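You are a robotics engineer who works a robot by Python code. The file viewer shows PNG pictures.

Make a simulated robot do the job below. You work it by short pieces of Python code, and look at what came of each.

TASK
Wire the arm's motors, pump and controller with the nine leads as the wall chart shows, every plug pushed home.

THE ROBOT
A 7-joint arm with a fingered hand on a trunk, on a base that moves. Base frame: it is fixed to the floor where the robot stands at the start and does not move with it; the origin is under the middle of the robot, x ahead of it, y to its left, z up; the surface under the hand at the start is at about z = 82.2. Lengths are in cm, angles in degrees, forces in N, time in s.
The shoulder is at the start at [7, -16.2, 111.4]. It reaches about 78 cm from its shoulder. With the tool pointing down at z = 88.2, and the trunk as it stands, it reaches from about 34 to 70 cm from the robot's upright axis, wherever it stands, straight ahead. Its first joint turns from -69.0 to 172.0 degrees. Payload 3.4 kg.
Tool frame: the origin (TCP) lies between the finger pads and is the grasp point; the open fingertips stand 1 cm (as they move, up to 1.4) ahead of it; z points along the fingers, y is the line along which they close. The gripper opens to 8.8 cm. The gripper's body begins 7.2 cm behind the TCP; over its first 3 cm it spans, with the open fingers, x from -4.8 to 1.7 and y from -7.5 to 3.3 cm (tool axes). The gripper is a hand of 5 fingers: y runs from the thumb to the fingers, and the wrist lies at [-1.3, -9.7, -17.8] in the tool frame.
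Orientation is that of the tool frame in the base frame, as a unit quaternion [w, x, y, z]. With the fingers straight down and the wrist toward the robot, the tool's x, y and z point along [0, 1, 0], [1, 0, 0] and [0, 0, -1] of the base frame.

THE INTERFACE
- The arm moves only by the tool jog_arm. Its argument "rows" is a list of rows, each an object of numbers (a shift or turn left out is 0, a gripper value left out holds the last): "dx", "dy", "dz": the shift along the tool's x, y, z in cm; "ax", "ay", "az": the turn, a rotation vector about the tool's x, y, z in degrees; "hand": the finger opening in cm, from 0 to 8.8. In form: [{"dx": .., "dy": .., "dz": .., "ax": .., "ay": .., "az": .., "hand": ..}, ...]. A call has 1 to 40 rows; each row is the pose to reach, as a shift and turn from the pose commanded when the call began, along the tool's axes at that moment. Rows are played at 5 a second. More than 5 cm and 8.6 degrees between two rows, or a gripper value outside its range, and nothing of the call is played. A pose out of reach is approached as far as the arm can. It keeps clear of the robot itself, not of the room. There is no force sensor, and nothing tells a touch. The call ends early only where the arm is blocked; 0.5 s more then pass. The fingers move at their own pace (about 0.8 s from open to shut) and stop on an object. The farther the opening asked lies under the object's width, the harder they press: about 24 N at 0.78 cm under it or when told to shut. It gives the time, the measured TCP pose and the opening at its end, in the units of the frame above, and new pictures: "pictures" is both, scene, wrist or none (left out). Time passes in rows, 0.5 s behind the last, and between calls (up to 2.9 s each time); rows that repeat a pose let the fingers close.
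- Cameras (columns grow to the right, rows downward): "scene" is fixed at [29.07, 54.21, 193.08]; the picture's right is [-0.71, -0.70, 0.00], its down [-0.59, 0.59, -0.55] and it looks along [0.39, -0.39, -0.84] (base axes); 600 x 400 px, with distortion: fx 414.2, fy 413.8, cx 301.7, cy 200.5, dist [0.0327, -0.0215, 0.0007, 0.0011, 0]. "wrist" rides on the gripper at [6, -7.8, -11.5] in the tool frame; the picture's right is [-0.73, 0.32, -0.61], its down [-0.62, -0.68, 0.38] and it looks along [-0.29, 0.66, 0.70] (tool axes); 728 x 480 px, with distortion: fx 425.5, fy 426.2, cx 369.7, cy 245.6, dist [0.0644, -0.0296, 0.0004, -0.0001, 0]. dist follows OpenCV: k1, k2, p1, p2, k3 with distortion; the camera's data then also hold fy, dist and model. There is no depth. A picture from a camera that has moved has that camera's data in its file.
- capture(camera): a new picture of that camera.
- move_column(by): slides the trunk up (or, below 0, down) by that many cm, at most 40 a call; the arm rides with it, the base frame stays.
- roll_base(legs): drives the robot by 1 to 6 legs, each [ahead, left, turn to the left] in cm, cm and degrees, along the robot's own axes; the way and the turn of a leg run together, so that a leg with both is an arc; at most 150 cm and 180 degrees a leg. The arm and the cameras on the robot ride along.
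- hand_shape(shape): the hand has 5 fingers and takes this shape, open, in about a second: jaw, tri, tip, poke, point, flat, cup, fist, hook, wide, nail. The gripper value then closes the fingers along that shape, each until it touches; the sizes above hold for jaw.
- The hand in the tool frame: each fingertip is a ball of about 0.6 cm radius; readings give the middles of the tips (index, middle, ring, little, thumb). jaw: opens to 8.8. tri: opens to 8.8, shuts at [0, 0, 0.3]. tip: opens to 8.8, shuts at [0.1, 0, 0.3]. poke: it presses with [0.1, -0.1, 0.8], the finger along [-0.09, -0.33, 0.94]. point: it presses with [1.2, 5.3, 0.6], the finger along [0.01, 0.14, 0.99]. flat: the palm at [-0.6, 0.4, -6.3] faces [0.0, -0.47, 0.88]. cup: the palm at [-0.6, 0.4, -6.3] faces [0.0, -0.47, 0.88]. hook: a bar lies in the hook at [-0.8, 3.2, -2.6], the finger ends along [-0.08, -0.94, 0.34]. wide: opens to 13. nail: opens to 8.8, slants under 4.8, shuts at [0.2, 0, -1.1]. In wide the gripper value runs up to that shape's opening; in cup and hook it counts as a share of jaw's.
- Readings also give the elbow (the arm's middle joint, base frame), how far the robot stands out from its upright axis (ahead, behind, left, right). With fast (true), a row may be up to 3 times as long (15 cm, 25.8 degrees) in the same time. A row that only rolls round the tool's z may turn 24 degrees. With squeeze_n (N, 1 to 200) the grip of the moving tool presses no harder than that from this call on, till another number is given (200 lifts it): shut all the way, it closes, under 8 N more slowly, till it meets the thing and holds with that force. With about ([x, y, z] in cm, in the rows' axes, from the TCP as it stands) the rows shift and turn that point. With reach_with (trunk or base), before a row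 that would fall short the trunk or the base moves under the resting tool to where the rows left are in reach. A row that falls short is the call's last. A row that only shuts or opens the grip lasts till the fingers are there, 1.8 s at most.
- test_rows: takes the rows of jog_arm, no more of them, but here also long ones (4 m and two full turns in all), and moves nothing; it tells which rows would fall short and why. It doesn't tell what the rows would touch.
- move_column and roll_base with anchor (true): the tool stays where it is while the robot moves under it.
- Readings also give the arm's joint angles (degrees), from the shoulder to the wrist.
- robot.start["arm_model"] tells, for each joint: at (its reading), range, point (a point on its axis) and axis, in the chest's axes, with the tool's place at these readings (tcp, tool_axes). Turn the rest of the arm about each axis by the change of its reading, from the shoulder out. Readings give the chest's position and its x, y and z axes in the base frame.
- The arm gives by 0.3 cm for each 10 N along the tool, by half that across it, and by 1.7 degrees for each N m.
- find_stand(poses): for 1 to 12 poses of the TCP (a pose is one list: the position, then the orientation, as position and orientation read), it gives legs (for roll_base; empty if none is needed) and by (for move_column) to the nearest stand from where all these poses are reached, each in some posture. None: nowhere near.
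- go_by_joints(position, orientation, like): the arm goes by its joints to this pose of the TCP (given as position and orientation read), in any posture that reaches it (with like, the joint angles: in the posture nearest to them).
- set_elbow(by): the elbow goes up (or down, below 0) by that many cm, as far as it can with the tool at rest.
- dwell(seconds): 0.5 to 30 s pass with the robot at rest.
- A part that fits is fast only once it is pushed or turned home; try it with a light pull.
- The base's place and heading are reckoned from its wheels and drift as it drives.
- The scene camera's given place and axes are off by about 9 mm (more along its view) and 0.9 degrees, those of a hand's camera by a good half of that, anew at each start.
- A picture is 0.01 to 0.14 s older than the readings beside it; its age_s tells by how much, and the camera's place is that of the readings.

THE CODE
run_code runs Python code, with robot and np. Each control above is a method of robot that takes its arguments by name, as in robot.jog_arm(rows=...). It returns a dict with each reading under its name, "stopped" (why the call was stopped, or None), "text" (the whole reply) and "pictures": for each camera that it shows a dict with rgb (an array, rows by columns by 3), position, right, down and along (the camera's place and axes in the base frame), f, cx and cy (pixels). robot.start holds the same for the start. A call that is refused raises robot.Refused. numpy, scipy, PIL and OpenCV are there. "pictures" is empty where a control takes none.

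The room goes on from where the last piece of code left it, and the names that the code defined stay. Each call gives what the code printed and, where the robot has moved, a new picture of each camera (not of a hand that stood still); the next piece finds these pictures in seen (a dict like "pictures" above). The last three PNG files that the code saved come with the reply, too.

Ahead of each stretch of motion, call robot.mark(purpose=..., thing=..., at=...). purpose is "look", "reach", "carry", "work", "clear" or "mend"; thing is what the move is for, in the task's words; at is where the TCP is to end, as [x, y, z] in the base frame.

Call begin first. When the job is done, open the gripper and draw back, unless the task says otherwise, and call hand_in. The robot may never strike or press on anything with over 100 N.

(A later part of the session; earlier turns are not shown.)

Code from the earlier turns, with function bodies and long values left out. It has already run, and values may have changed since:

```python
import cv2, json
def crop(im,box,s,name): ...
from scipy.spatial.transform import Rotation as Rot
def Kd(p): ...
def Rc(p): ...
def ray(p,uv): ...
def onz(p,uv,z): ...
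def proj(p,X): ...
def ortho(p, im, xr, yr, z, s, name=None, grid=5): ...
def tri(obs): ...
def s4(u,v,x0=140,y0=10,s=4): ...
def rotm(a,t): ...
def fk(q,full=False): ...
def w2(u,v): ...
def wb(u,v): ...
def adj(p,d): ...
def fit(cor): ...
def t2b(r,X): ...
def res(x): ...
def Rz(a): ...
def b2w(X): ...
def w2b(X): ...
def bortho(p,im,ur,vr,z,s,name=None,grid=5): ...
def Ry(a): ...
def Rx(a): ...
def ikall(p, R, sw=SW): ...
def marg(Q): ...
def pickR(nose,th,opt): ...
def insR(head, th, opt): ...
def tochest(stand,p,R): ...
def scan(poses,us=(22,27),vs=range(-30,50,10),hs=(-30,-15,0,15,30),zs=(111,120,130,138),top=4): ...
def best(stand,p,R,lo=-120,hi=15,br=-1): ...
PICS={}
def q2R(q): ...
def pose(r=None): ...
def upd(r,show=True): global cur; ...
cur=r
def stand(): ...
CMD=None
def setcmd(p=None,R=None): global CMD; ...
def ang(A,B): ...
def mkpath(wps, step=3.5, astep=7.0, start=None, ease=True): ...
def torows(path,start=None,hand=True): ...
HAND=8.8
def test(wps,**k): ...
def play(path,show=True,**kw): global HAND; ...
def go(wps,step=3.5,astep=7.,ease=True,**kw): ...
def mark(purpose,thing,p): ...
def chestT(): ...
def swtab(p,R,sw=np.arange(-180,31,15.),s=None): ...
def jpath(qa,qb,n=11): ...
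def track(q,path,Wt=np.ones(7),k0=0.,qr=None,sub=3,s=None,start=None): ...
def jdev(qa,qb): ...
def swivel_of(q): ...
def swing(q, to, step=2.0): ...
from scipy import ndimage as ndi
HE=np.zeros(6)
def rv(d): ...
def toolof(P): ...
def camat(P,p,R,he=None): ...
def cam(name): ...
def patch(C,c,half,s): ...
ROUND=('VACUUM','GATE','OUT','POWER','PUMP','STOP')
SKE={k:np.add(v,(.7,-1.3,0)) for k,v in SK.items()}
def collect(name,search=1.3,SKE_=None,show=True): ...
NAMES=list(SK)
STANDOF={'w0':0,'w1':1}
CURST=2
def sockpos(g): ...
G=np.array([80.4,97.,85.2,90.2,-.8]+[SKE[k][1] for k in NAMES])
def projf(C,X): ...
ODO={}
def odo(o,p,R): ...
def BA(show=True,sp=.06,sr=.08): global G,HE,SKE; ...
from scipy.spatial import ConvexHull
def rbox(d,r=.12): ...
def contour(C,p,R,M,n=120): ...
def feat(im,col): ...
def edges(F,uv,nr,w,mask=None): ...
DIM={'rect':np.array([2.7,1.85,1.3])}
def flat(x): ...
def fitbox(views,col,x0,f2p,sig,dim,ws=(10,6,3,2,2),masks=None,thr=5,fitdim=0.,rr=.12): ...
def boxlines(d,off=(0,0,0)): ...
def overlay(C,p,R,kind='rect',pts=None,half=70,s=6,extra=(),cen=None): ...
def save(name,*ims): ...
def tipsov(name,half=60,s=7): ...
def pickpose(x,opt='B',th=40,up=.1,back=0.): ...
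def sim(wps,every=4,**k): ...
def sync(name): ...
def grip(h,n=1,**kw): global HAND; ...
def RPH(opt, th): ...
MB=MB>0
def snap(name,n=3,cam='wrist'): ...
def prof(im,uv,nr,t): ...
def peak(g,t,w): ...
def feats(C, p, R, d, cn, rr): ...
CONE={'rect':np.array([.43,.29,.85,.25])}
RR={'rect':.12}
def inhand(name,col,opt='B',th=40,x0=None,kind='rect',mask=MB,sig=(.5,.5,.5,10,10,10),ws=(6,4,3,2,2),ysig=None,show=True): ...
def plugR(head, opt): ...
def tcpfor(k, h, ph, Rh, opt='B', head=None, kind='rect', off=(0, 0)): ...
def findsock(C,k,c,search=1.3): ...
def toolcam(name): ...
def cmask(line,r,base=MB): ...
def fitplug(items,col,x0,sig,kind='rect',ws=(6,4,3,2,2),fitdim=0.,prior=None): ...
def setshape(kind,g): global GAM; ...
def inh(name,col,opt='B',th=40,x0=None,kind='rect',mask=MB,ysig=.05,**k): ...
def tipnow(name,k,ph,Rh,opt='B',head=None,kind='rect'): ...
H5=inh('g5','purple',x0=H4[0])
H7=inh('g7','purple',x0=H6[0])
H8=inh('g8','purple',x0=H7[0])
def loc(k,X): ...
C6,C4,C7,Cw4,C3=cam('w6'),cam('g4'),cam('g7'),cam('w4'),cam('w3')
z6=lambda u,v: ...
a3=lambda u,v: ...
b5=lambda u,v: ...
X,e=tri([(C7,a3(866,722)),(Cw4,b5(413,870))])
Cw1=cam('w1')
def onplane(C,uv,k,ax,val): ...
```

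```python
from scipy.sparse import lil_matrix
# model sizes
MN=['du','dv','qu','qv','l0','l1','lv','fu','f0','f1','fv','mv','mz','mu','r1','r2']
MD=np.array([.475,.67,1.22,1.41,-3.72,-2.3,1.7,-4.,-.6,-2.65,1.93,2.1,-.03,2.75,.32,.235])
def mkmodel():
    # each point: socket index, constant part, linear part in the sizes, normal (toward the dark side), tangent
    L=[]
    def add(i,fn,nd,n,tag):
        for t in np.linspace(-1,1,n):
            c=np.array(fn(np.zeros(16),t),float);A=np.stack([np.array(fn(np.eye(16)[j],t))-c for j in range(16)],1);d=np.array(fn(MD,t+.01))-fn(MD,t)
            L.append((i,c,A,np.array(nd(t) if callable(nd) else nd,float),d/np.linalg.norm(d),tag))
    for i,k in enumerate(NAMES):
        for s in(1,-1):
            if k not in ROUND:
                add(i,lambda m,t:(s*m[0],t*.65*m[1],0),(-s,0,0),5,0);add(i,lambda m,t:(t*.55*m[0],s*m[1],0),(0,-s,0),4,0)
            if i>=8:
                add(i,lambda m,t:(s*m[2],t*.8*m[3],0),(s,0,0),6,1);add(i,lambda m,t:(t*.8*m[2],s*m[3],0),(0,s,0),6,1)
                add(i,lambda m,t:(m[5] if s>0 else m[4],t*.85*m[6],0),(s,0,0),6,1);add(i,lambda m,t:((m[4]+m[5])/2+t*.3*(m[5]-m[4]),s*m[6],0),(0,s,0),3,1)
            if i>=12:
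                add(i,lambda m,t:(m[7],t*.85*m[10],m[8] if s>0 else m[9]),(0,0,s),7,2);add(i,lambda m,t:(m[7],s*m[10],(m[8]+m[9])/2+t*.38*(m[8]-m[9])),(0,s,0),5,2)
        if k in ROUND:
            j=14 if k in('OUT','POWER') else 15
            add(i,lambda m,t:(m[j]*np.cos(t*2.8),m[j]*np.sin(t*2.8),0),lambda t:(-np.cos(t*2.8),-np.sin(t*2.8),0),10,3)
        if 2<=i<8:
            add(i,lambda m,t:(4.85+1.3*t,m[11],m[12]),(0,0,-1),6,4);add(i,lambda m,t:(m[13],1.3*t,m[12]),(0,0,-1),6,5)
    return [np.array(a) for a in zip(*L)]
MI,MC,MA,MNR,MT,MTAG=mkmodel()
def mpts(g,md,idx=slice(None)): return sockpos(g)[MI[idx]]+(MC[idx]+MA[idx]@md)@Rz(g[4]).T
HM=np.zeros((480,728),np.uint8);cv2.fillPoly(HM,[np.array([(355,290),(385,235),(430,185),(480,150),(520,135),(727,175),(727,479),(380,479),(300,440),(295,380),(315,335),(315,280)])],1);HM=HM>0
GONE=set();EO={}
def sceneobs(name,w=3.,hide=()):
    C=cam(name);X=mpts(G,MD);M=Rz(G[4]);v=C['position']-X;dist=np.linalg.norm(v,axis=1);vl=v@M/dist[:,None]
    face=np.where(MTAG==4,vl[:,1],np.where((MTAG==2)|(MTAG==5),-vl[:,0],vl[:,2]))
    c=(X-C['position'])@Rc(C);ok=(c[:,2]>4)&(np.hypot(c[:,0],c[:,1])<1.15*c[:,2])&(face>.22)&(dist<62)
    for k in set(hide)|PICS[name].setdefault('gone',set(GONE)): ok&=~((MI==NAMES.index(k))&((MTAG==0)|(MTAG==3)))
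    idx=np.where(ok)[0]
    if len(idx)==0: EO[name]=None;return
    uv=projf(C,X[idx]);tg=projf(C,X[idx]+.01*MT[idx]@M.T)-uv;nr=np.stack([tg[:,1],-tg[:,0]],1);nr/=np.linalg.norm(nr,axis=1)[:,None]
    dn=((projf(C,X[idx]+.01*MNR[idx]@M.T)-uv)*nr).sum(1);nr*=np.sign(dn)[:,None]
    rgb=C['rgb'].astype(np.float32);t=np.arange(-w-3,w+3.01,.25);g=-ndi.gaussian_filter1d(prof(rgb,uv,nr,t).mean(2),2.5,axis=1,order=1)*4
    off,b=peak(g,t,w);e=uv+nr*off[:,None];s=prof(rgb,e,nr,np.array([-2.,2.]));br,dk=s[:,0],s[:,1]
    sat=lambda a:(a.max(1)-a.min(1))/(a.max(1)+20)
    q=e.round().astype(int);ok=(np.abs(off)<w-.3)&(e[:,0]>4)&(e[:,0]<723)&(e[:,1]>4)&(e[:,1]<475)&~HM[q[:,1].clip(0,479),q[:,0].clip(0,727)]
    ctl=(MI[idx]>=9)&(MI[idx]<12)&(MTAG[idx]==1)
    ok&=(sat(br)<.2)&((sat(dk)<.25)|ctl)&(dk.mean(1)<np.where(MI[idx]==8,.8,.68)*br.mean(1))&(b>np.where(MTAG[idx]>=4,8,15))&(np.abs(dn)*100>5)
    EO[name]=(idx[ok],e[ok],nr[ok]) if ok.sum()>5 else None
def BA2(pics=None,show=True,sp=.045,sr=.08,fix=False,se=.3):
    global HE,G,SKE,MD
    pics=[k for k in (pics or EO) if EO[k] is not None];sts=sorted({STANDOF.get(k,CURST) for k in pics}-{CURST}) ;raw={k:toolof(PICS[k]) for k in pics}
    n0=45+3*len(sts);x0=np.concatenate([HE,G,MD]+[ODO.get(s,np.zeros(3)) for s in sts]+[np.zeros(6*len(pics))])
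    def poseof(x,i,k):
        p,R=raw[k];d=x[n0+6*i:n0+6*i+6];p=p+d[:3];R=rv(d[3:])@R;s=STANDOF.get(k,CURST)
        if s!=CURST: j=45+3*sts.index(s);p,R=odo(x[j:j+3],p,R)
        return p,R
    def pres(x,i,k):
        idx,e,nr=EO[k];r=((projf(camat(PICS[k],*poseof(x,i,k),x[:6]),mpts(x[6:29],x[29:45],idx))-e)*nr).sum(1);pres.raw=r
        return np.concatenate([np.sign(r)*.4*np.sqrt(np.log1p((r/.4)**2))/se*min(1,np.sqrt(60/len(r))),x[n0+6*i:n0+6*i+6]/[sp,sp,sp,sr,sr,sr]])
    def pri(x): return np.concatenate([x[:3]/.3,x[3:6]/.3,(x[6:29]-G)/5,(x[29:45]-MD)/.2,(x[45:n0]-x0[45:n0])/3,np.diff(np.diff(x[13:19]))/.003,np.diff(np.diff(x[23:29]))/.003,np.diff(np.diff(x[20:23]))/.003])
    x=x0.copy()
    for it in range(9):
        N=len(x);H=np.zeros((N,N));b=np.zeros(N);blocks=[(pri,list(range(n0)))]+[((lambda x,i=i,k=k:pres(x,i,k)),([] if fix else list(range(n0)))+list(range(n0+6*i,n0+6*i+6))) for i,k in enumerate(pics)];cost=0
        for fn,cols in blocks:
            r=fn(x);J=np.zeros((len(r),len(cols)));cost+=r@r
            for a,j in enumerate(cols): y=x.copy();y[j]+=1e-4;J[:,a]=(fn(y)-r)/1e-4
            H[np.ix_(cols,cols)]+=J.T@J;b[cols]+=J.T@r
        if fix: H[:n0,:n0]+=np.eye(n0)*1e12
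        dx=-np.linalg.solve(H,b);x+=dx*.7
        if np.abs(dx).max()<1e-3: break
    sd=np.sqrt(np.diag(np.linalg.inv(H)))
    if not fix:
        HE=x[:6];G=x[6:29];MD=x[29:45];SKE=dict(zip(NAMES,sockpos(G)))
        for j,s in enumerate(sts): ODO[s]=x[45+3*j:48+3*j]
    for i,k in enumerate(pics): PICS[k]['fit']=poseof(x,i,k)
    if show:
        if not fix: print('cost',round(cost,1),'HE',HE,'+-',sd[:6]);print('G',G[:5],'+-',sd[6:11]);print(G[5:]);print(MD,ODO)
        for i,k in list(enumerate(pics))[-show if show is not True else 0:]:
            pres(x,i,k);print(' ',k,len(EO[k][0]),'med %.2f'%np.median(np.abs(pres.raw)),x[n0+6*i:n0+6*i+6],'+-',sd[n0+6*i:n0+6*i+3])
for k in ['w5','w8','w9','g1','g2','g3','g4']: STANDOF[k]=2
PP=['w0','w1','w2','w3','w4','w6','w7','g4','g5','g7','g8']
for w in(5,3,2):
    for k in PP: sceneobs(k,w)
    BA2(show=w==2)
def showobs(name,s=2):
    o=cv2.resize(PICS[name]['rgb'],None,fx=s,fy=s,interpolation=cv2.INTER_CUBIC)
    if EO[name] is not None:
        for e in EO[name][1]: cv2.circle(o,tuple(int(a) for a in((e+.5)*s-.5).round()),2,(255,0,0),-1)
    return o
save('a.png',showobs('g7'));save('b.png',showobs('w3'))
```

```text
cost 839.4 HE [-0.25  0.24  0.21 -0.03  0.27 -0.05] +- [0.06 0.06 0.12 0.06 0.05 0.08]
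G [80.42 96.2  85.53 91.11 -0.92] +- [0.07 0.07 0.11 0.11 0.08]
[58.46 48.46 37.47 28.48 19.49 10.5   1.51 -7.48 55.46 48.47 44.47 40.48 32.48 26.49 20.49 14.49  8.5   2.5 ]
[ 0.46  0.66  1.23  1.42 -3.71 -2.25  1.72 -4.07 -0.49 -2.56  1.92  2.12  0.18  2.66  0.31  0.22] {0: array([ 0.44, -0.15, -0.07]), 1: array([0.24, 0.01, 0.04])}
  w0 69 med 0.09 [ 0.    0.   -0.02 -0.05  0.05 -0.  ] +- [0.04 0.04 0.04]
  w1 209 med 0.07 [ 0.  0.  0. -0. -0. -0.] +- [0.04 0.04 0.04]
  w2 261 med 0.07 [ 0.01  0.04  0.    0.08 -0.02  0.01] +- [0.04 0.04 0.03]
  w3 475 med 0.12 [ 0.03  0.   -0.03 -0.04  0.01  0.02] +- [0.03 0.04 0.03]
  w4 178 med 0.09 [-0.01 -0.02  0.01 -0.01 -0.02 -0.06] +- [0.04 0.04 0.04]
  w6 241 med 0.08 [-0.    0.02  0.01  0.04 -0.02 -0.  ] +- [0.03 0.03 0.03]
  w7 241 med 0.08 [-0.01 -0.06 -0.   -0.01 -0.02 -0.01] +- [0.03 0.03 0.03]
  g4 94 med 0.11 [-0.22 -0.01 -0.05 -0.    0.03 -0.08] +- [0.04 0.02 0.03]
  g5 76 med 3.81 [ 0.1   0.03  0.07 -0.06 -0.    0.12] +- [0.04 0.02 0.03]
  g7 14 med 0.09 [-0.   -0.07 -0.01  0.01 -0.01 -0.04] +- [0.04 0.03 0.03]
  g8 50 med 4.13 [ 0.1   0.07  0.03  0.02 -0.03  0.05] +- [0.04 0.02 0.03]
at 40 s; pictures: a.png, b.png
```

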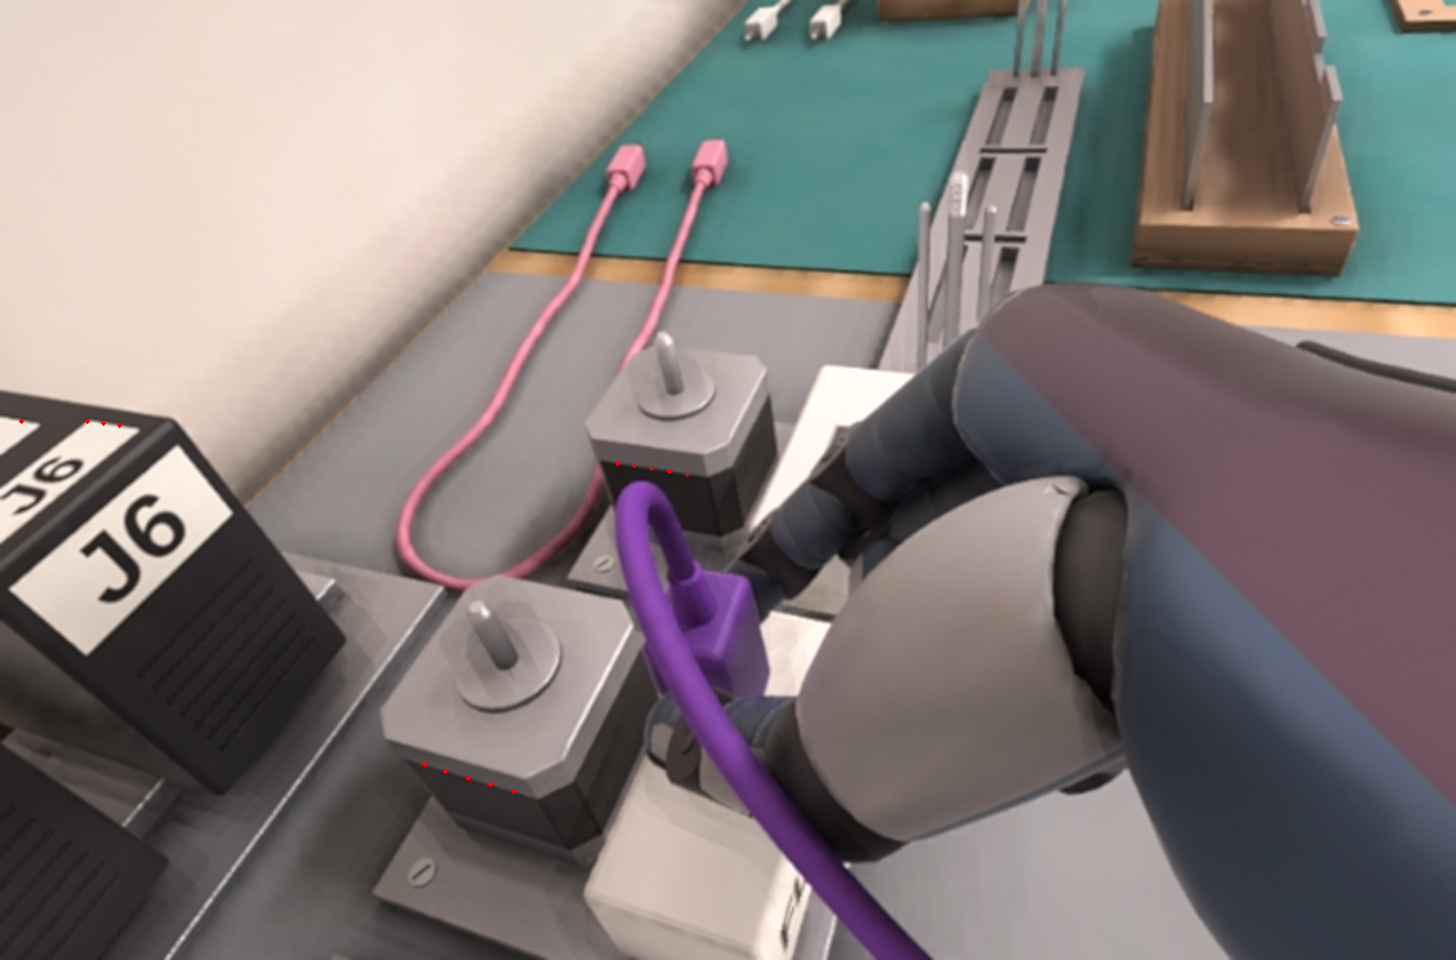

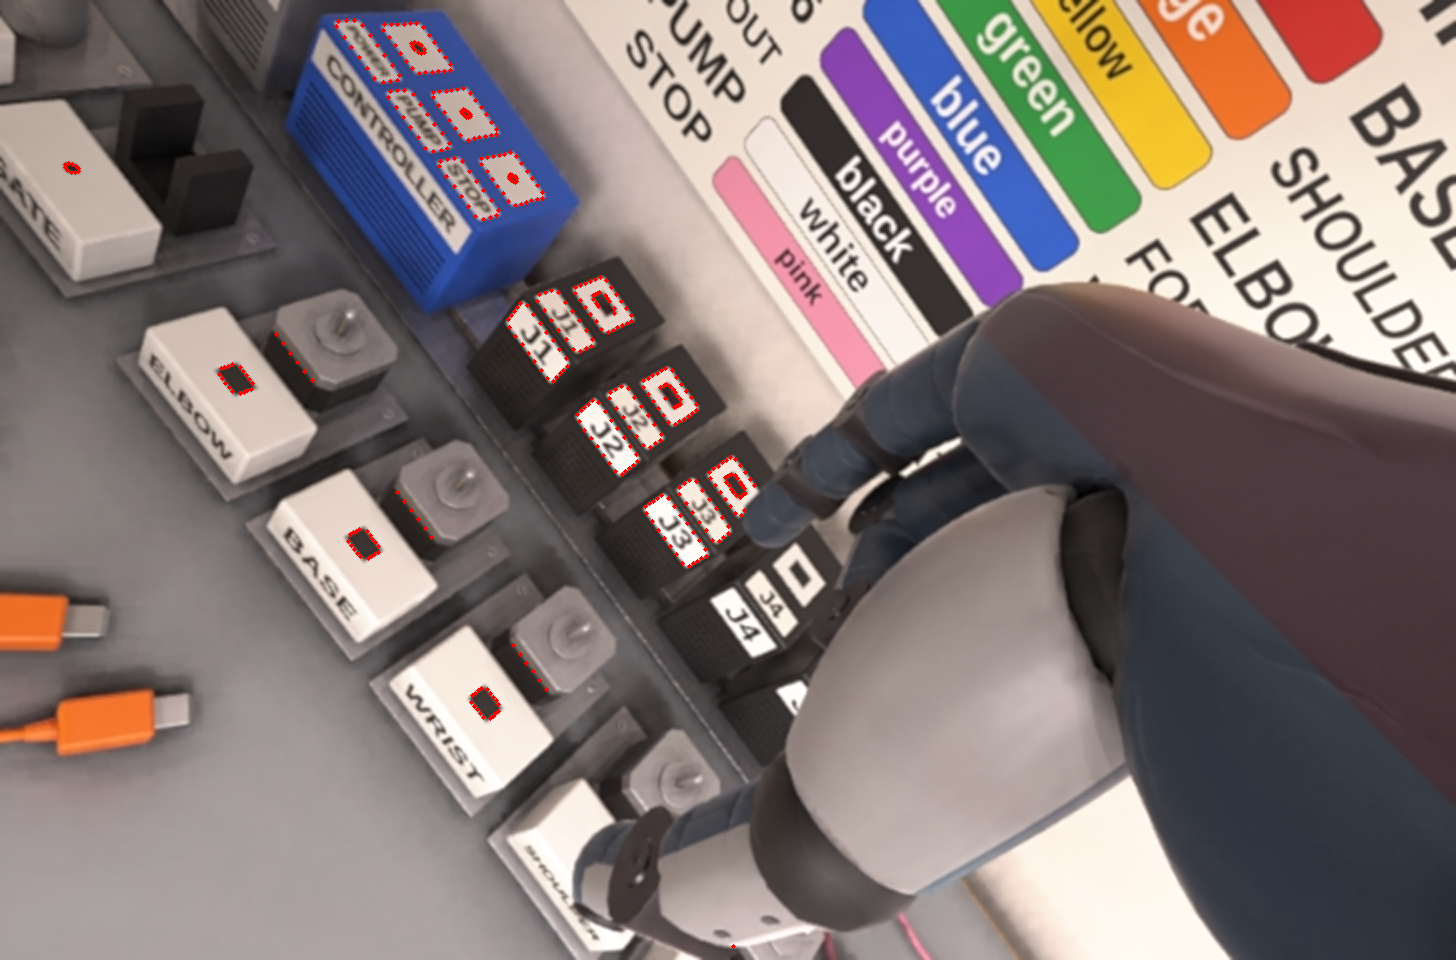

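```python
FS=.4
def BA2(pics=None,show=True,sp=.08,sr=.1,fix=False,se=.3,fs=.4,its=9):
    global HE,G,SKE,MD
    pics=[k for k in (pics or EO) if EO[k] is not None]
    if not pics: return
    sts=sorted({STANDOF.get(k,CURST) for k in pics}-{CURST}) ;raw={k:toolof(PICS[k]) for k in pics}
    n0=45+3*len(sts);x0=np.concatenate([HE,G,MD]+[ODO.get(s,np.zeros(3)) for s in sts]+[PICS[k].get('d',np.zeros(6)) for k in pics])
    def poseof(x,i,k):
        p,R=raw[k];d=x[n0+6*i:n0+6*i+6];p=p+d[:3];R=rv(d[3:])@R;s=STANDOF.get(k,CURST)
        if s!=CURST: j=45+3*sts.index(s);p,R=odo(x[j:j+3],p,R)
        return p,R
    def pres(x,i,k):
        idx,e,nr=EO[k];r=((projf(camat(PICS[k],*poseof(x,i,k),x[:6]),mpts(x[6:29],x[29:45],idx))-e)*nr).sum(1);pres.raw=r
        return np.concatenate([r/se*min(1,np.sqrt(60/len(r))),x[n0+6*i:n0+6*i+6]/[sp,sp,sp,sr,sr,sr]])
    def pri(x): return np.concatenate([x[:3]/.3,x[3:6]/.3,(x[6:29]-G)/5,(x[29:45]-MD)/.2,(x[45:n0]-x0[45:n0])/3,np.diff(np.diff(x[13:19]))/.003,np.diff(np.diff(x[23:29]))/.003,np.diff(np.diff(x[20:23]))/.003])
    x=x0.copy()
    for it in range(its):
        N=len(x);H=np.zeros((N,N));b=np.zeros(N);blocks=[(pri,list(range(n0)))]+[((lambda x,i=i,k=k:pres(x,i,k)),([] if fix else list(range(n0)))+list(range(n0+6*i,n0+6*i+6))) for i,k in enumerate(pics)];cost=0
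        for bi,(fn,cols) in enumerate(blocks):
            r=fn(x);W=np.ones(len(r))
            if bi: W[:-6]=1/(1+(pres.raw/(fs*max(1,4-it)))**2)
            J=np.zeros((len(r),len(cols)));cost+=r@(W*r)
            if bi or not fix:
                for a,j in enumerate(cols): y=x.copy();y[j]+=1e-4;J[:,a]=(fn(y)-r)/1e-4
            H[np.ix_(cols,cols)]+=J.T@(W[:,None]*J);b[cols]+=J.T@(W*r)
        if fix: H[:n0,:n0]+=np.eye(n0)*1e12
        dx=-np.linalg.solve(H,b);x+=dx
        if np.abs(dx).max()<1e-3 and it>3: break
    sd=np.sqrt(np.diag(np.linalg.inv(H)))
    if not fix:
        HE=x[:6];G=x[6:29];MD=x[29:45];SKE=dict(zip(NAMES,sockpos(G)))
        for j,s in enumerate(sts): ODO[s]=x[45+3*j:48+3*j]
    for i,k in enumerate(pics): PICS[k]['fit']=poseof(x,i,k);PICS[k]['d']=x[n0+6*i:n0+6*i+6]
    if show:
        if not fix: print('cost',round(cost,1),'HE',HE,'+-',sd[:6]);print('G',G[:5],'+-',sd[6:11]);print(G[5:]);print(MD,ODO)
        for i,k in list(enumerate(pics))[-show if show is not True else 0:]:
            pres(x,i,k);print(' ',k,len(EO[k][0]),'med %.2f'%np.median(np.abs(pres.raw)),x[n0+6*i:n0+6*i+6],'+-',sd[n0+6*i:n0+6*i+3])
def locate(name,show=True,ws=(9,5,2.5),**k):
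    for w in ws: sceneobs(name,w);BA2([name],fix=True,fs=max(.4,w/5),show=show and w==ws[-1],**k)
for k in('g4','g5','g7','g8'): PICS[k].pop('fit');locate(k)
for w in(3,2):
    for k in PP: sceneobs(k,w)
    BA2(show=w==2)
save('a.png',showobs('g7'))
```

```text
g4 94 med 0.09 [-0.22 -0.01 -0.05 -0.01  0.01 -0.06] +- [0.01 0.01 0.02]
  g5 76 med 0.16 [-0.16  0.03  0.04 -0.13  0.05 -0.01] +- [0.01 0.01 0.01]
  g7 62 med 0.17 [-0.25 -0.08 -0.05 -0.09 -0.01 -0.08] +- [0.01 0.01 0.02]
  g8 49 med 0.12 [-0.14  0.07  0.01 -0.05  0.02 -0.08] +- [0.01 0.01 0.02]
cost 116.6 HE [-0.27  0.24  0.07 -0.11  0.29 -0.08] +- [0.08 0.08 0.16 0.07 0.05 0.09]
G [80.49 96.28 85.63 91.23 -0.89] +- [0.09 0.1  0.16 0.16 0.1 ]
[58.51 48.5  37.49 28.49 19.5  10.49  1.49 -7.51 55.51 48.51 44.51 40.51 32.5  26.5  20.5  14.49  8.49  2.49]
[ 0.45  0.66  1.24  1.42 -3.71 -2.26  1.72 -4.07 -0.51 -2.56  1.92  2.12  0.18  2.66  0.31  0.22] {0: array([ 0.43, -0.21, -0.06]), 1: array([0.21, 0.  , 0.05])}
  w0 69 med 0.08 [ 0.   -0.   -0.07 -0.06  0.06  0.  ] +- [0.08 0.08 0.06]
  w1 209 med 0.07 [ 0.   -0.    0.02 -0.01 -0.01  0.  ] +- [0.08 0.08 0.05]
  w2 262 med 0.08 [-0.01  0.05  0.03  0.05 -0.01  0.01] +- [0.06 0.07 0.05]
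  w3 474 med 0.13 [ 0.04 -0.01 -0.05 -0.05  0.02  0.02] +- [0.05 0.05 0.05]
  w4 178 med 0.11 [-0.01 -0.07 -0.02 -0.01 -0.01 -0.07] +- [0.06 0.05 0.05]
  w6 241 med 0.09 [ 0.02  0.02 -0.    0.04 -0.05 -0.01] +- [0.04 0.05 0.04]
  w7 241 med 0.09 [ 0.02 -0.06 -0.02  0.01 -0.05 -0.01] +- [0.04 0.05 0.04]
  g4 94 med 0.07 [-0.05  0.   -0.01  0.04 -0.04  0.01] +- [0.04 0.04 0.04]
  g5 76 med 0.08 [ 0.02  0.04  0.08 -0.08  0.03  0.06] +- [0.04 0.04 0.04]
  g7 62 med 0.06 [-0.07 -0.07 -0.01 -0.05 -0.05 -0.  ] +- [0.04 0.04 0.04]
  g8 50 med 0.06 [ 0.04  0.08  0.06  0.03 -0.    0.  ] +- [0.04 0.04 0.04]
at 40 s; pictures: a.png
```

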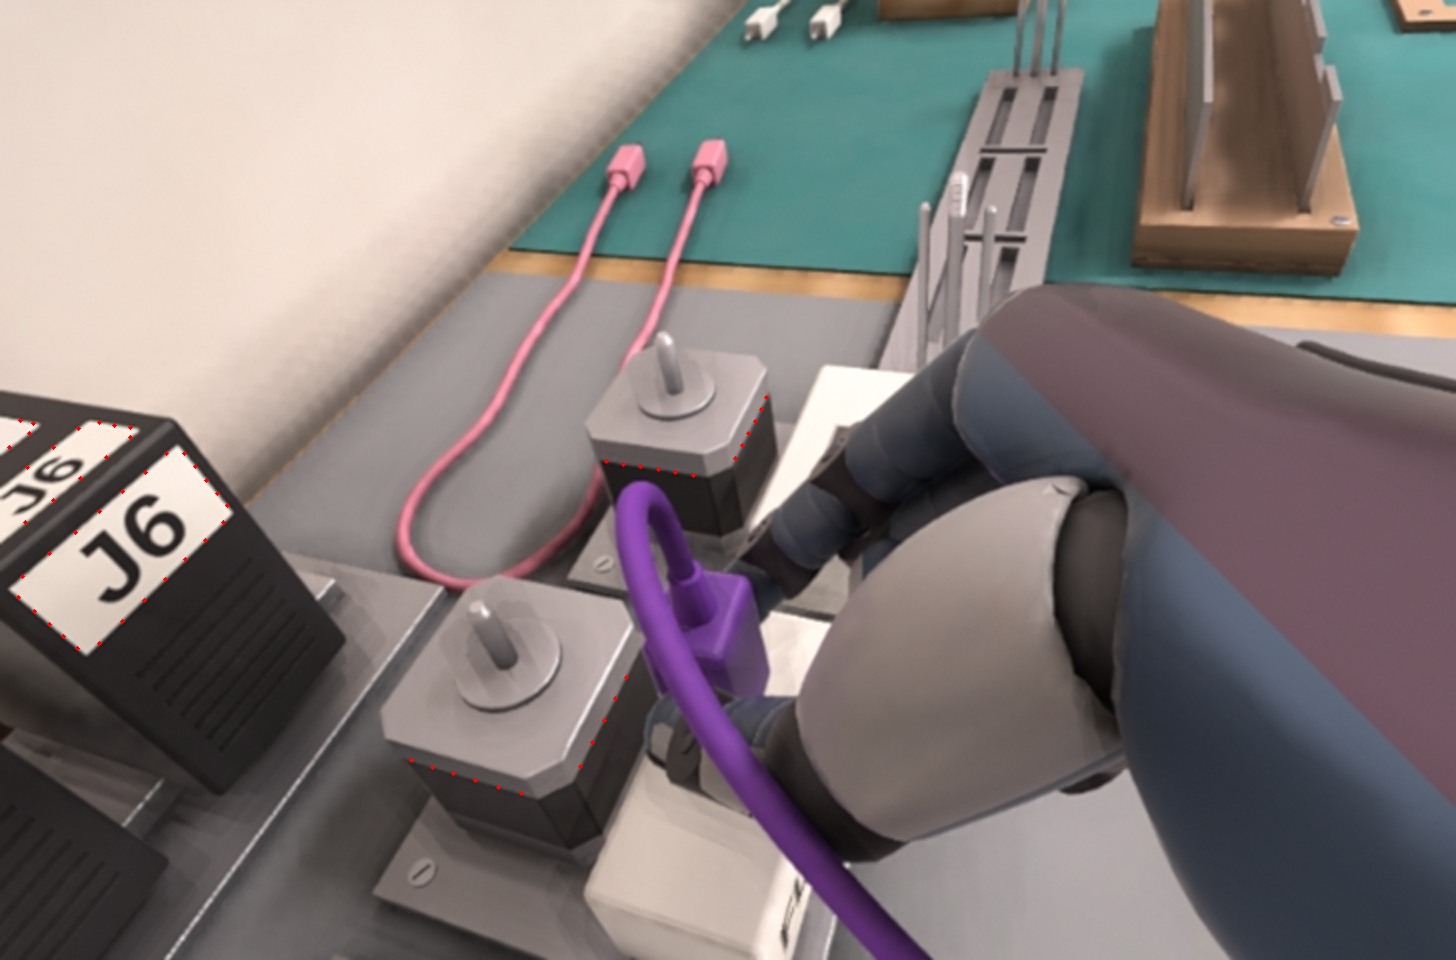

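```python
for nm,H in(('g5',H5),('g7',H7),('g8',H8)):
    for ys in(.05,None):
        h=inh(nm,'purple',x0=H[0],ysig=ys,ws=(3,2,2));tipnow(nm,'FLANGE',*h[1:3])
    print('   tcp',PICS[nm]['fit'][0],'cmd',PICS[nm]['cmd'][0])
H8=h
```

```text
g5 inhand [-0.18 -0.02 -0.09  2.09  2.7   1.53] tips [ 2.32  0.05 -0.19] [ 2.32  0.05 -0.22]
  tip-socket [-0.06 -0.05  0.51] tilt [-7.46 -0.79  2.36]
g5 inhand [-0.14  0.01 -0.11  2.57  2.74  1.58] tips [ 2.35  0.08 -0.21] [ 2.36  0.08 -0.24]
  tip-socket [-0.04 -0.09  0.47] tilt [-7.53 -0.86  1.88]
   tcp [79.72  1.85 88.62] cmd [79.75  1.62 88.83]
g7 inhand [-0.08 -0.02 -0.04 -2.38  1.19  0.79] tips [ 2.46  0.02 -0.09] [ 2.39  0.01 -0.1 ]
  tip-socket [-0.16  0.06  0.57] tilt [0.58 1.42 3.28]
g7 inhand [-0.1  -0.03 -0.03 -2.42  1.23  0.74] tips [ 2.47  0.03 -0.1 ] [ 2.34 -0.04 -0.07]
  tip-socket [-0.17  0.07  0.59] tilt [0.62 1.37 3.33]
   tcp [79.78  1.63 88.81] cmd [79.85  1.59 88.63]
g8 inhand [-0.39 -0.15 -0.09 -5.53  1.94  4.52] tips [ 2.16  0.05 -0.16] [ 2.05  0.03 -0.2 ]
  tip-socket [-0.02 -0.31  0.3 ] tilt [-3.96 -1.24  2.72]
g8 inhand [-0.48 -0.23 -0.04 -6.42  1.99  4.39] tips [ 2.1  -0.01 -0.13] [ 1.93 -0.07 -0.14]
  tip-socket [-0.05 -0.22  0.39] tilt [-3.83 -1.3   3.61]
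   tcp [79.74  1.35 88.21] cmd [79.9   1.61 87.83]
at 40 s; pictures: none, as the robot has not moved
```

```python
snap('g9',n=5)
def zoom(k,box=(300,255,410,400),s=6,g=.7):
    return cv2.resize(((PICS[k]['rgb'][box[1]:box[3],box[0]:box[2]]/255.)**g*255).astype(np.uint8),None,fx=s,fy=s,interpolation=cv2.INTER_CUBIC)
save('a.png',zoom('g7'),zoom('g8'),zoom('g9'))
p,R=PICS['g8']['fit']
for t in PICS['g8']['tips']: print(p+R@t-SKE['FLANGE'])
```

```text
[ 0.01 -1.39  2.56]
[-4.58  0.16  5.27]
[-5.92  0.51  4.53]
[-6.84  0.65  4.08]
[-0.21  1.02  2.51]
at 40 s; pictures: a.png
```

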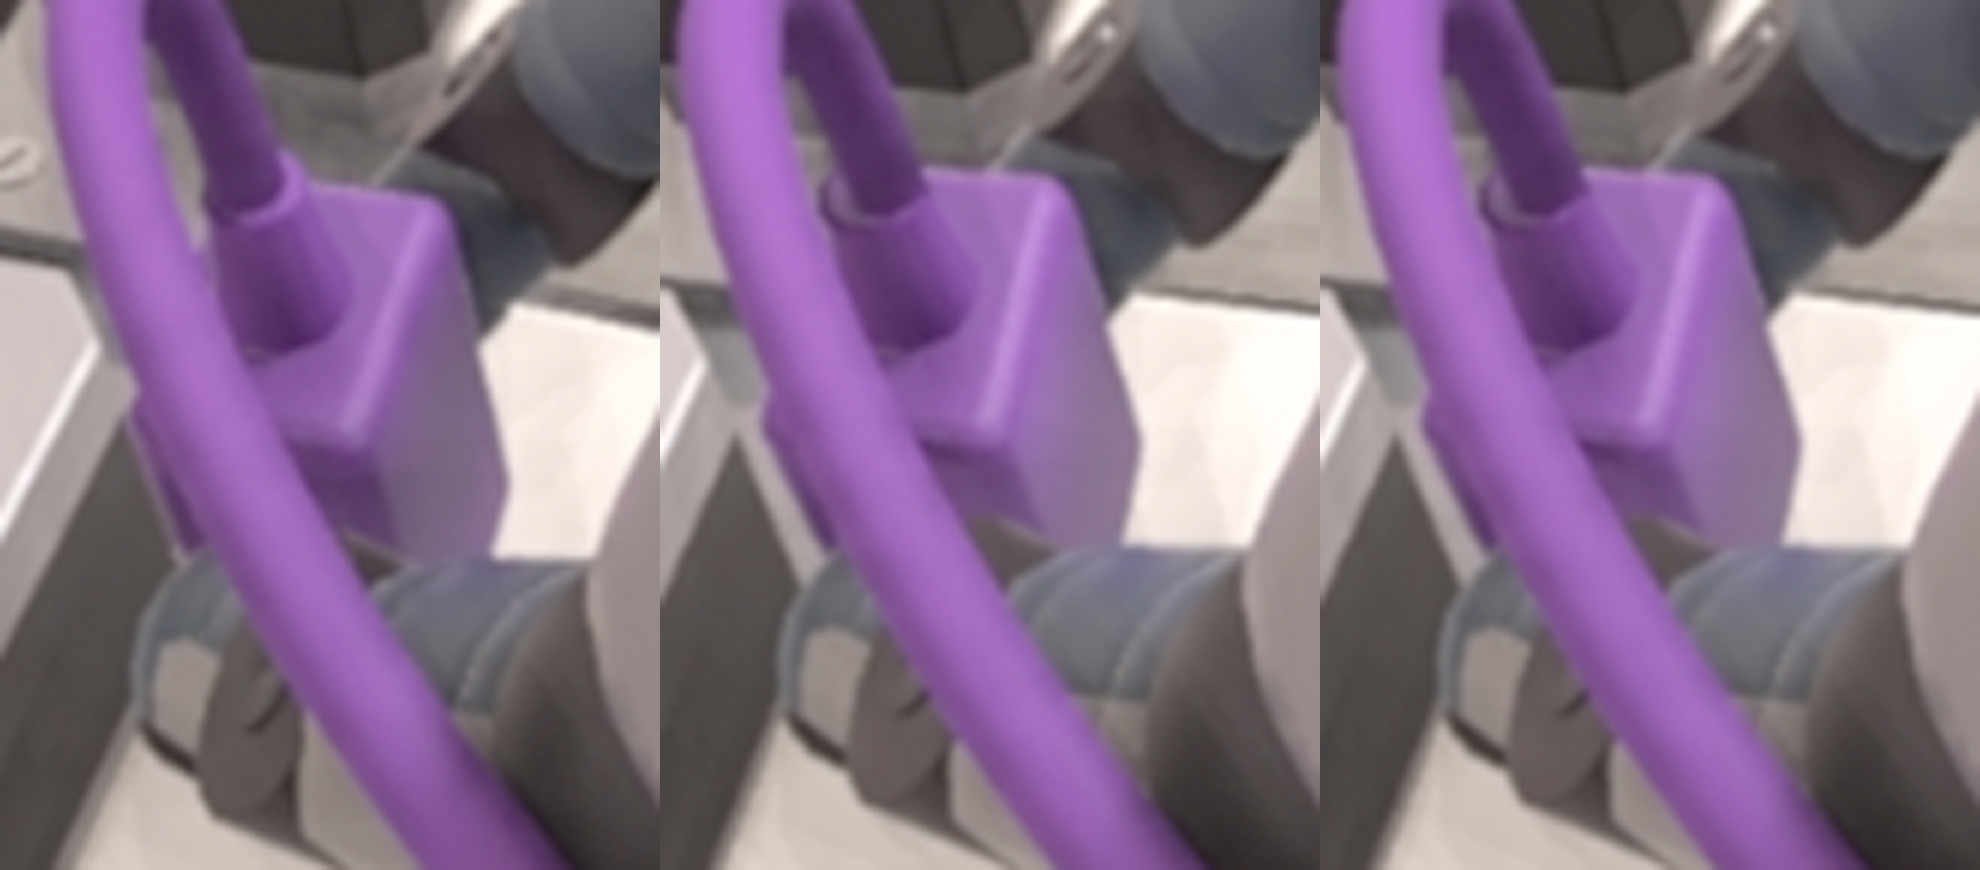

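```python
def wire(C,p,R,kind='rect',box=(310,262,400,362),s=10,g=.7,pts=None):
    o=cv2.resize(((C['rgb'][box[1]:box[3],box[0]:box[2]]/255.)**g*255).astype(np.uint8),None,fx=s,fy=s,interpolation=cv2.INTER_CUBIC)
    T=lambda uv:tuple(int(v) for v in(((uv-box[:2]+.5)*s-.5)*16).round())
    d=DIM[kind];cn=CONE[kind];rr=RR[kind];M=rbox(d,rr);uv=projf(C,M@R.T+p);h=ConvexHull(uv).vertices
    def pl(P,col,closed=False):
        for a,b in zip(P[:-1],P[1:]): cv2.line(o,T(a),T(b),col,1,cv2.LINE_AA,4)
    pl(uv[np.r_[h,h[0]]],(0,255,255))
    for a,b in boxlines(d-2*rr*(1-.707)): pl(projf(C,np.array([a,b])@R.T+p),(0,160,160))
    a=np.linspace(0,2*np.pi,40)
    for x,r in((-d[0]/2,cn[0]),(-d[0]/2-cn[2],cn[1])): pl(projf(C,np.stack([x+0*a,r*np.cos(a),r*np.sin(a)],1)@R.T+p),(255,255,0))
    if pts is not None:
        for e in pts: cv2.circle(o,T(e),24,(255,255,255),-1,cv2.LINE_AA,4)
    return o
locate('g9');setshape('rect',0);C=cam('g9');Rw=plugR(G[4],'B');ov=[]
for zs in(1,.005):
    f=lambda x:(SKE['FLANGE']+x[:3]-(rv(x[3:])@Rw)[:,0]*2.5,rv(x[3:])@Rw)
    x,sh,qq,pts,sd=fitplug([(C,f,MB)],'purple',[0,-.4,0,-4,-1,3],[1,1,zs,10,10,10],ws=(3,2,2));print(x,qq,sd);ov.append(wire(C,*f(x),pts=pts[0]))
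save('a.png',*ov)
```

```text
g9 50 med 0.06 [ 0.04  0.08  0.06  0.03 -0.   -0.  ] +- [0.01 0.01 0.02]
[ 0.28 -0.79 -0.34 -6.   -2.4  -5.02] (70, 0.253) [0.03 0.06 0.07 0.49 0.41 1.3 ]
[ 0.15 -0.54 -0.   -5.57 -2.59 -1.38] (71, 0.401) [0.02 0.03 0.   0.43 0.33 0.75]
at 40 s; pictures: a.png
```

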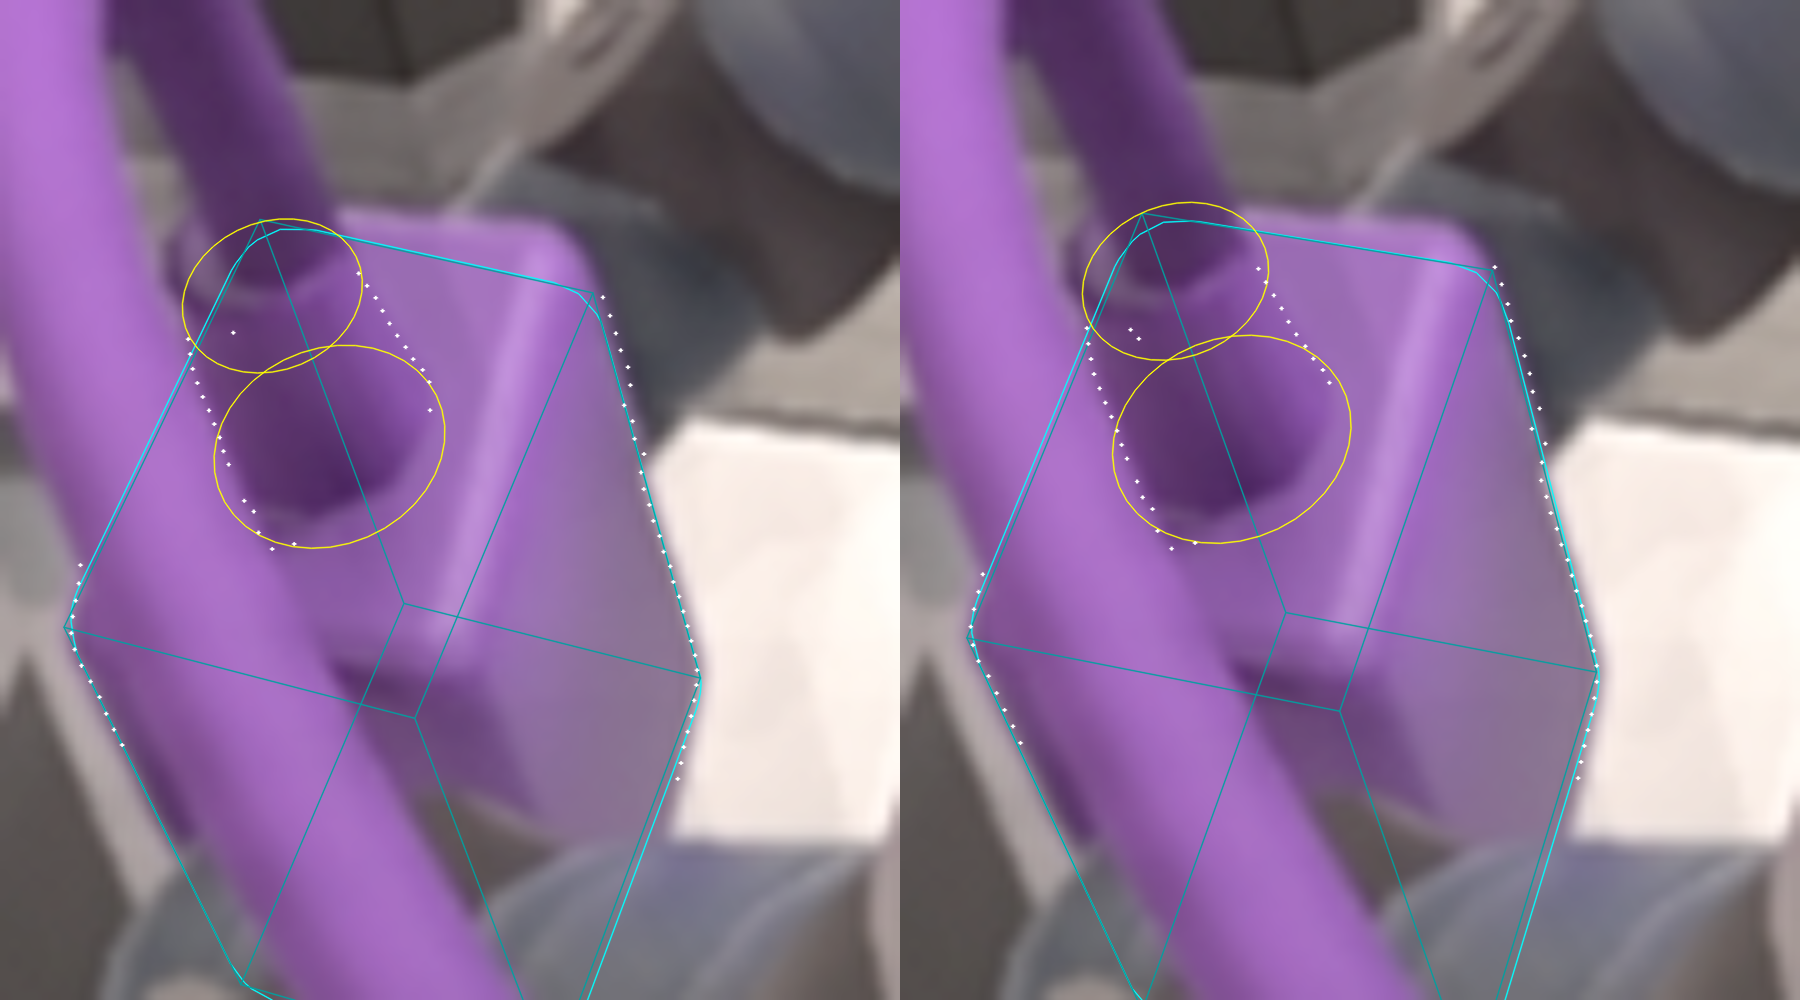

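```python
p,R=PICS['g9']['fit'];pc=p+R@H8[1];Rp_=R@H8[2];rayd=(pc-C['position']);rayd/=np.linalg.norm(rayd);print(rayd);ov=[]
e0=np.degrees(Rot.from_matrix(Rp_@Rw.T).as_rotvec());t0=pc+Rp_[:,0]*2.5-SKE['FLANGE']
for zs,zt in((1,t0[2]),(.005,0.03)):
    x,sh,qq,pts,sd=fitplug([(C,f,MB)],'purple',np.r_[t0+rayd*(zt-t0[2])/rayd[2],e0],[1,1,zs,10,10,10],ws=(4,3,2,2));print(x,qq,sd);ov.append(wire(C,*f(x),pts=pts[0]))
save('a.png',*ov)
```

```text
[ 0.32 -0.52 -0.79]
[-0.05 -0.19  0.49 -4.3  -2.16  4.15] (91, 0.259) [0.03 0.05 0.05 0.31 0.21 0.71]
[ 0.13 -0.5   0.03 -3.83 -1.7  -1.26] (96, 0.481) [0.02 0.03 0.   0.35 0.26 0.85]
at 40 s; pictures: a.png
```

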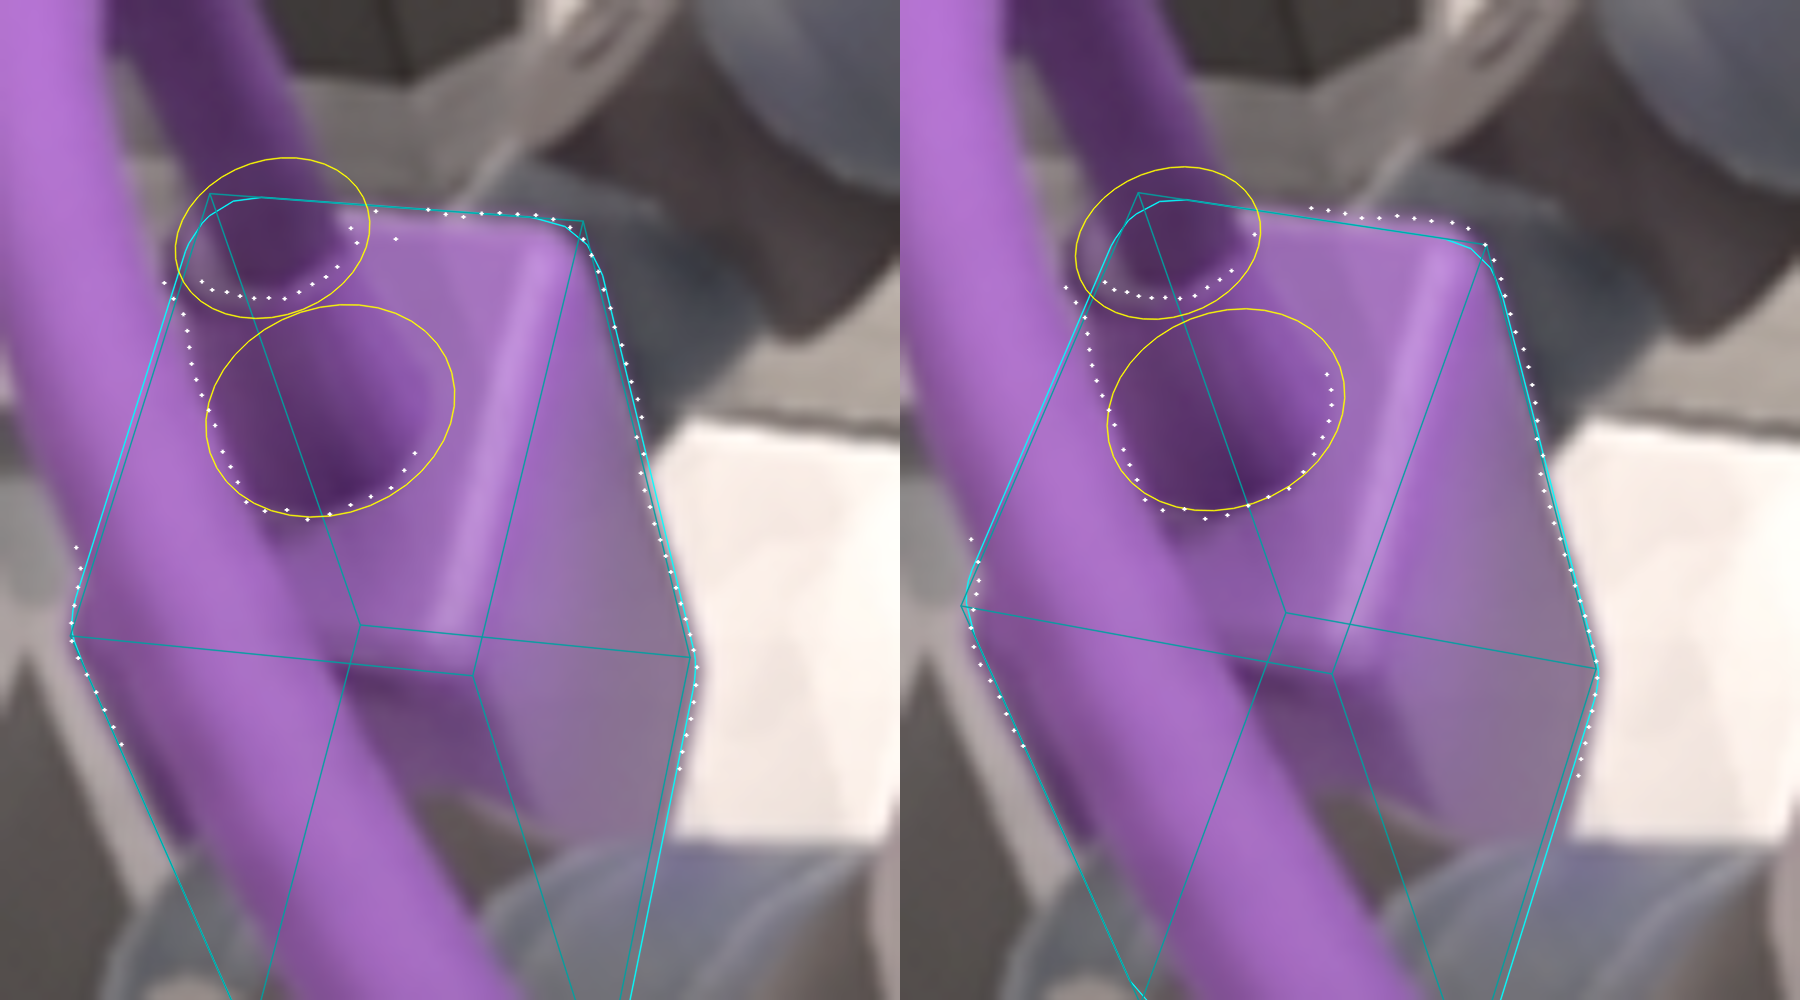

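```python
def rel(ds,**kw):
    p,R=CMD;return play([(p+np.array(d,float),R,HAND) for d in ds],**kw)
def look(name,k,col,x0,opt='B',th=40,head=None,kind='rect',mask=MB,ysig=.03,ws=(6,4,3,2,2),**kw):
    snap(name);locate(name);h=inh(name,col,opt,th,x0,kind,mask,ysig,ws=ws);t=tipnow(name,k,*h[1:3],opt,head,kind);p,R=PICS[name]['fit']
    T=PICS[name]['tips'];print('  tcp',p,'cmd',CMD[0],'fingers',p+R@T[0]-SKE[k],p+R@T[4]-SKE[k],'tips',T[0],T[4],'chest',cur['chest axes'][2][:2])
    save('a.png',wire(toolcam(name),h[1],h[2],kind,**kw));return h
rel([(0,.12,.12),(0,.27,.15),(0,.42,.15)]);H=look('g10','FLANGE','purple',H8[0])
```

```text
t 41.5 p [80.    1.77 88.23] w 1.14 q [23.8, 5.6, 94.5, 77.9, 3.7, -27.5, 29.9] stop None
  err [ 0.1  -0.27  0.25] [-0.07 -0.58 -0.26]
  g10 52 med 0.08 [-0.11 -0.07 -0.02 -0.    0.03  0.02] +- [0.01 0.01 0.02]
g10 inhand [-0.16 -0.07 -0.02 -7.85  0.84  9.15] tips [ 2.34  0.32 -0.07] [ 2.27  0.31 -0.1 ]
  tip-socket [-0.01 -0.26  0.17] tilt [-8.64  0.13  5.01]
  tcp [79.87  1.67 88.29] cmd [79.9   2.03 87.98] fingers [ 0.06 -1.02  2.61] [-0.13  1.23  2.36] tips [0.22 1.05 0.32] [-0.2  -1.18  0.23] chest [0.0, -0.0013]
at 41 s; pictures: scene, wrist, a.png
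```

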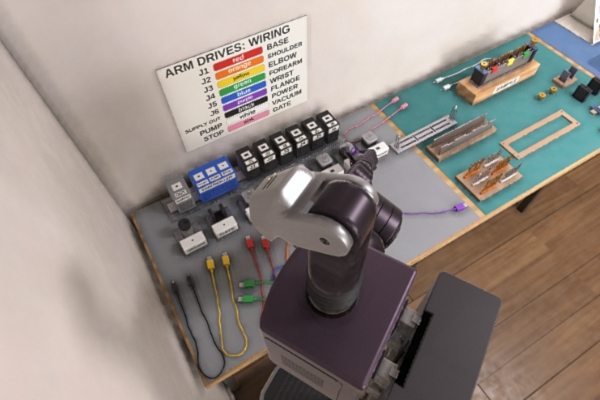

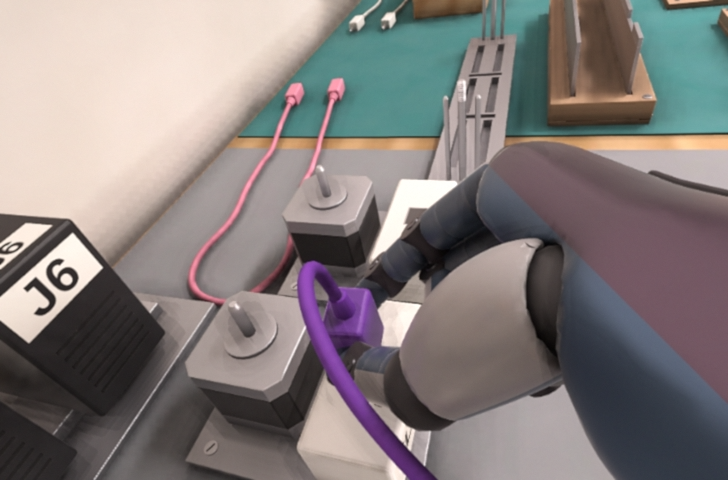

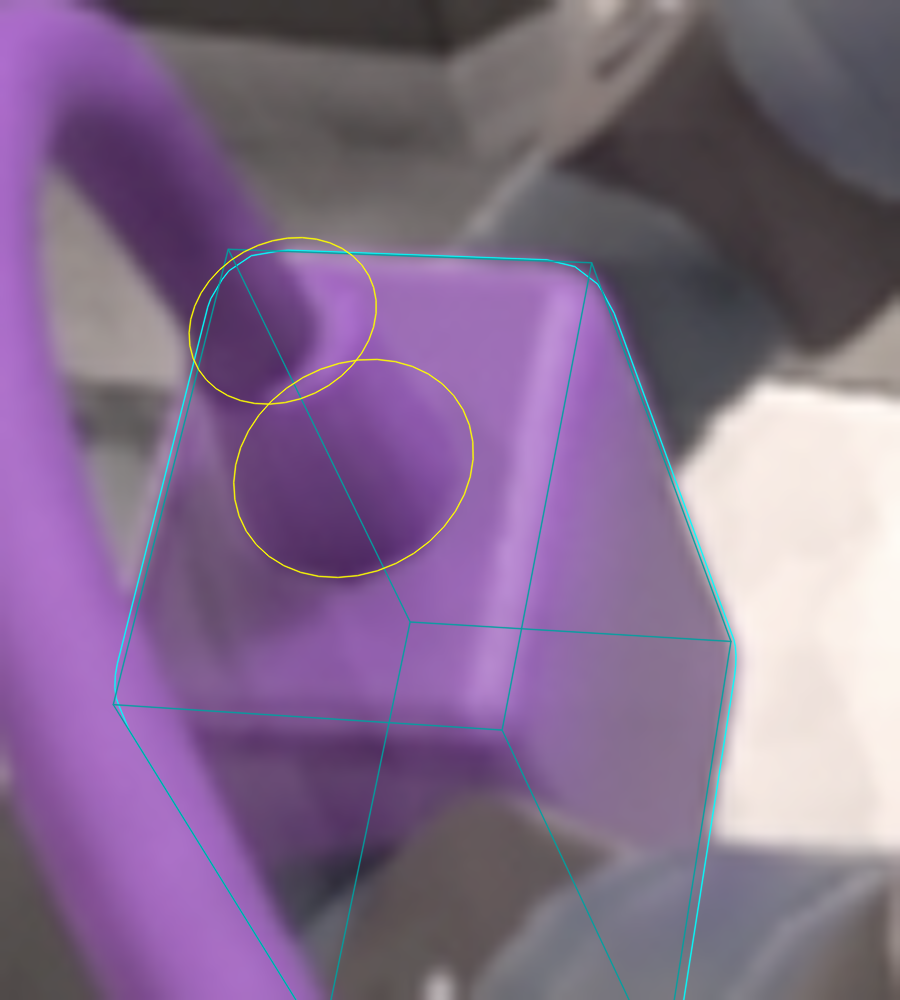

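```python
mark('mend','purple lead plug into FLANGE',CMD[0]+[0,0,.6])
rel([(0,0,.3),(0,0,.6)],squeeze_n=14);H=look('g11','FLANGE','purple',H[0])
```

```text
t 42.4 p [79.95  1.85 88.68] w 1.23 q [24.2, 5.3, 94.6, 79.4, 3.1, -29.0, 30.0] stop None
  err [ 0.05 -0.18  0.1 ] [ 0.12 -0.41 -0.15]
  g11 54 med 0.09 [-0.05  0.01 -0.06 -0.02  0.01  0.04] +- [0.01 0.01 0.01]
g11 inhand [-0.15 -0.08 -0.08 -0.15  1.81  1.94] tips [ 2.36 -0.01 -0.15] [ 2.35  0.02 -0.17]
  tip-socket [0.11 0.17 0.51] tilt [-1.29 -1.   -2.62]
  tcp [79.9   1.78 88.67] cmd [79.9   2.03 88.58] fingers [ 0.04 -1.06  2.96] [0.1  1.49 2.86] tips [0.17 1.2  0.3 ] [ 0.01 -1.34  0.3 ] chest [0.0005, -0.0019]
at 42 s; pictures: scene, wrist, a.png
```

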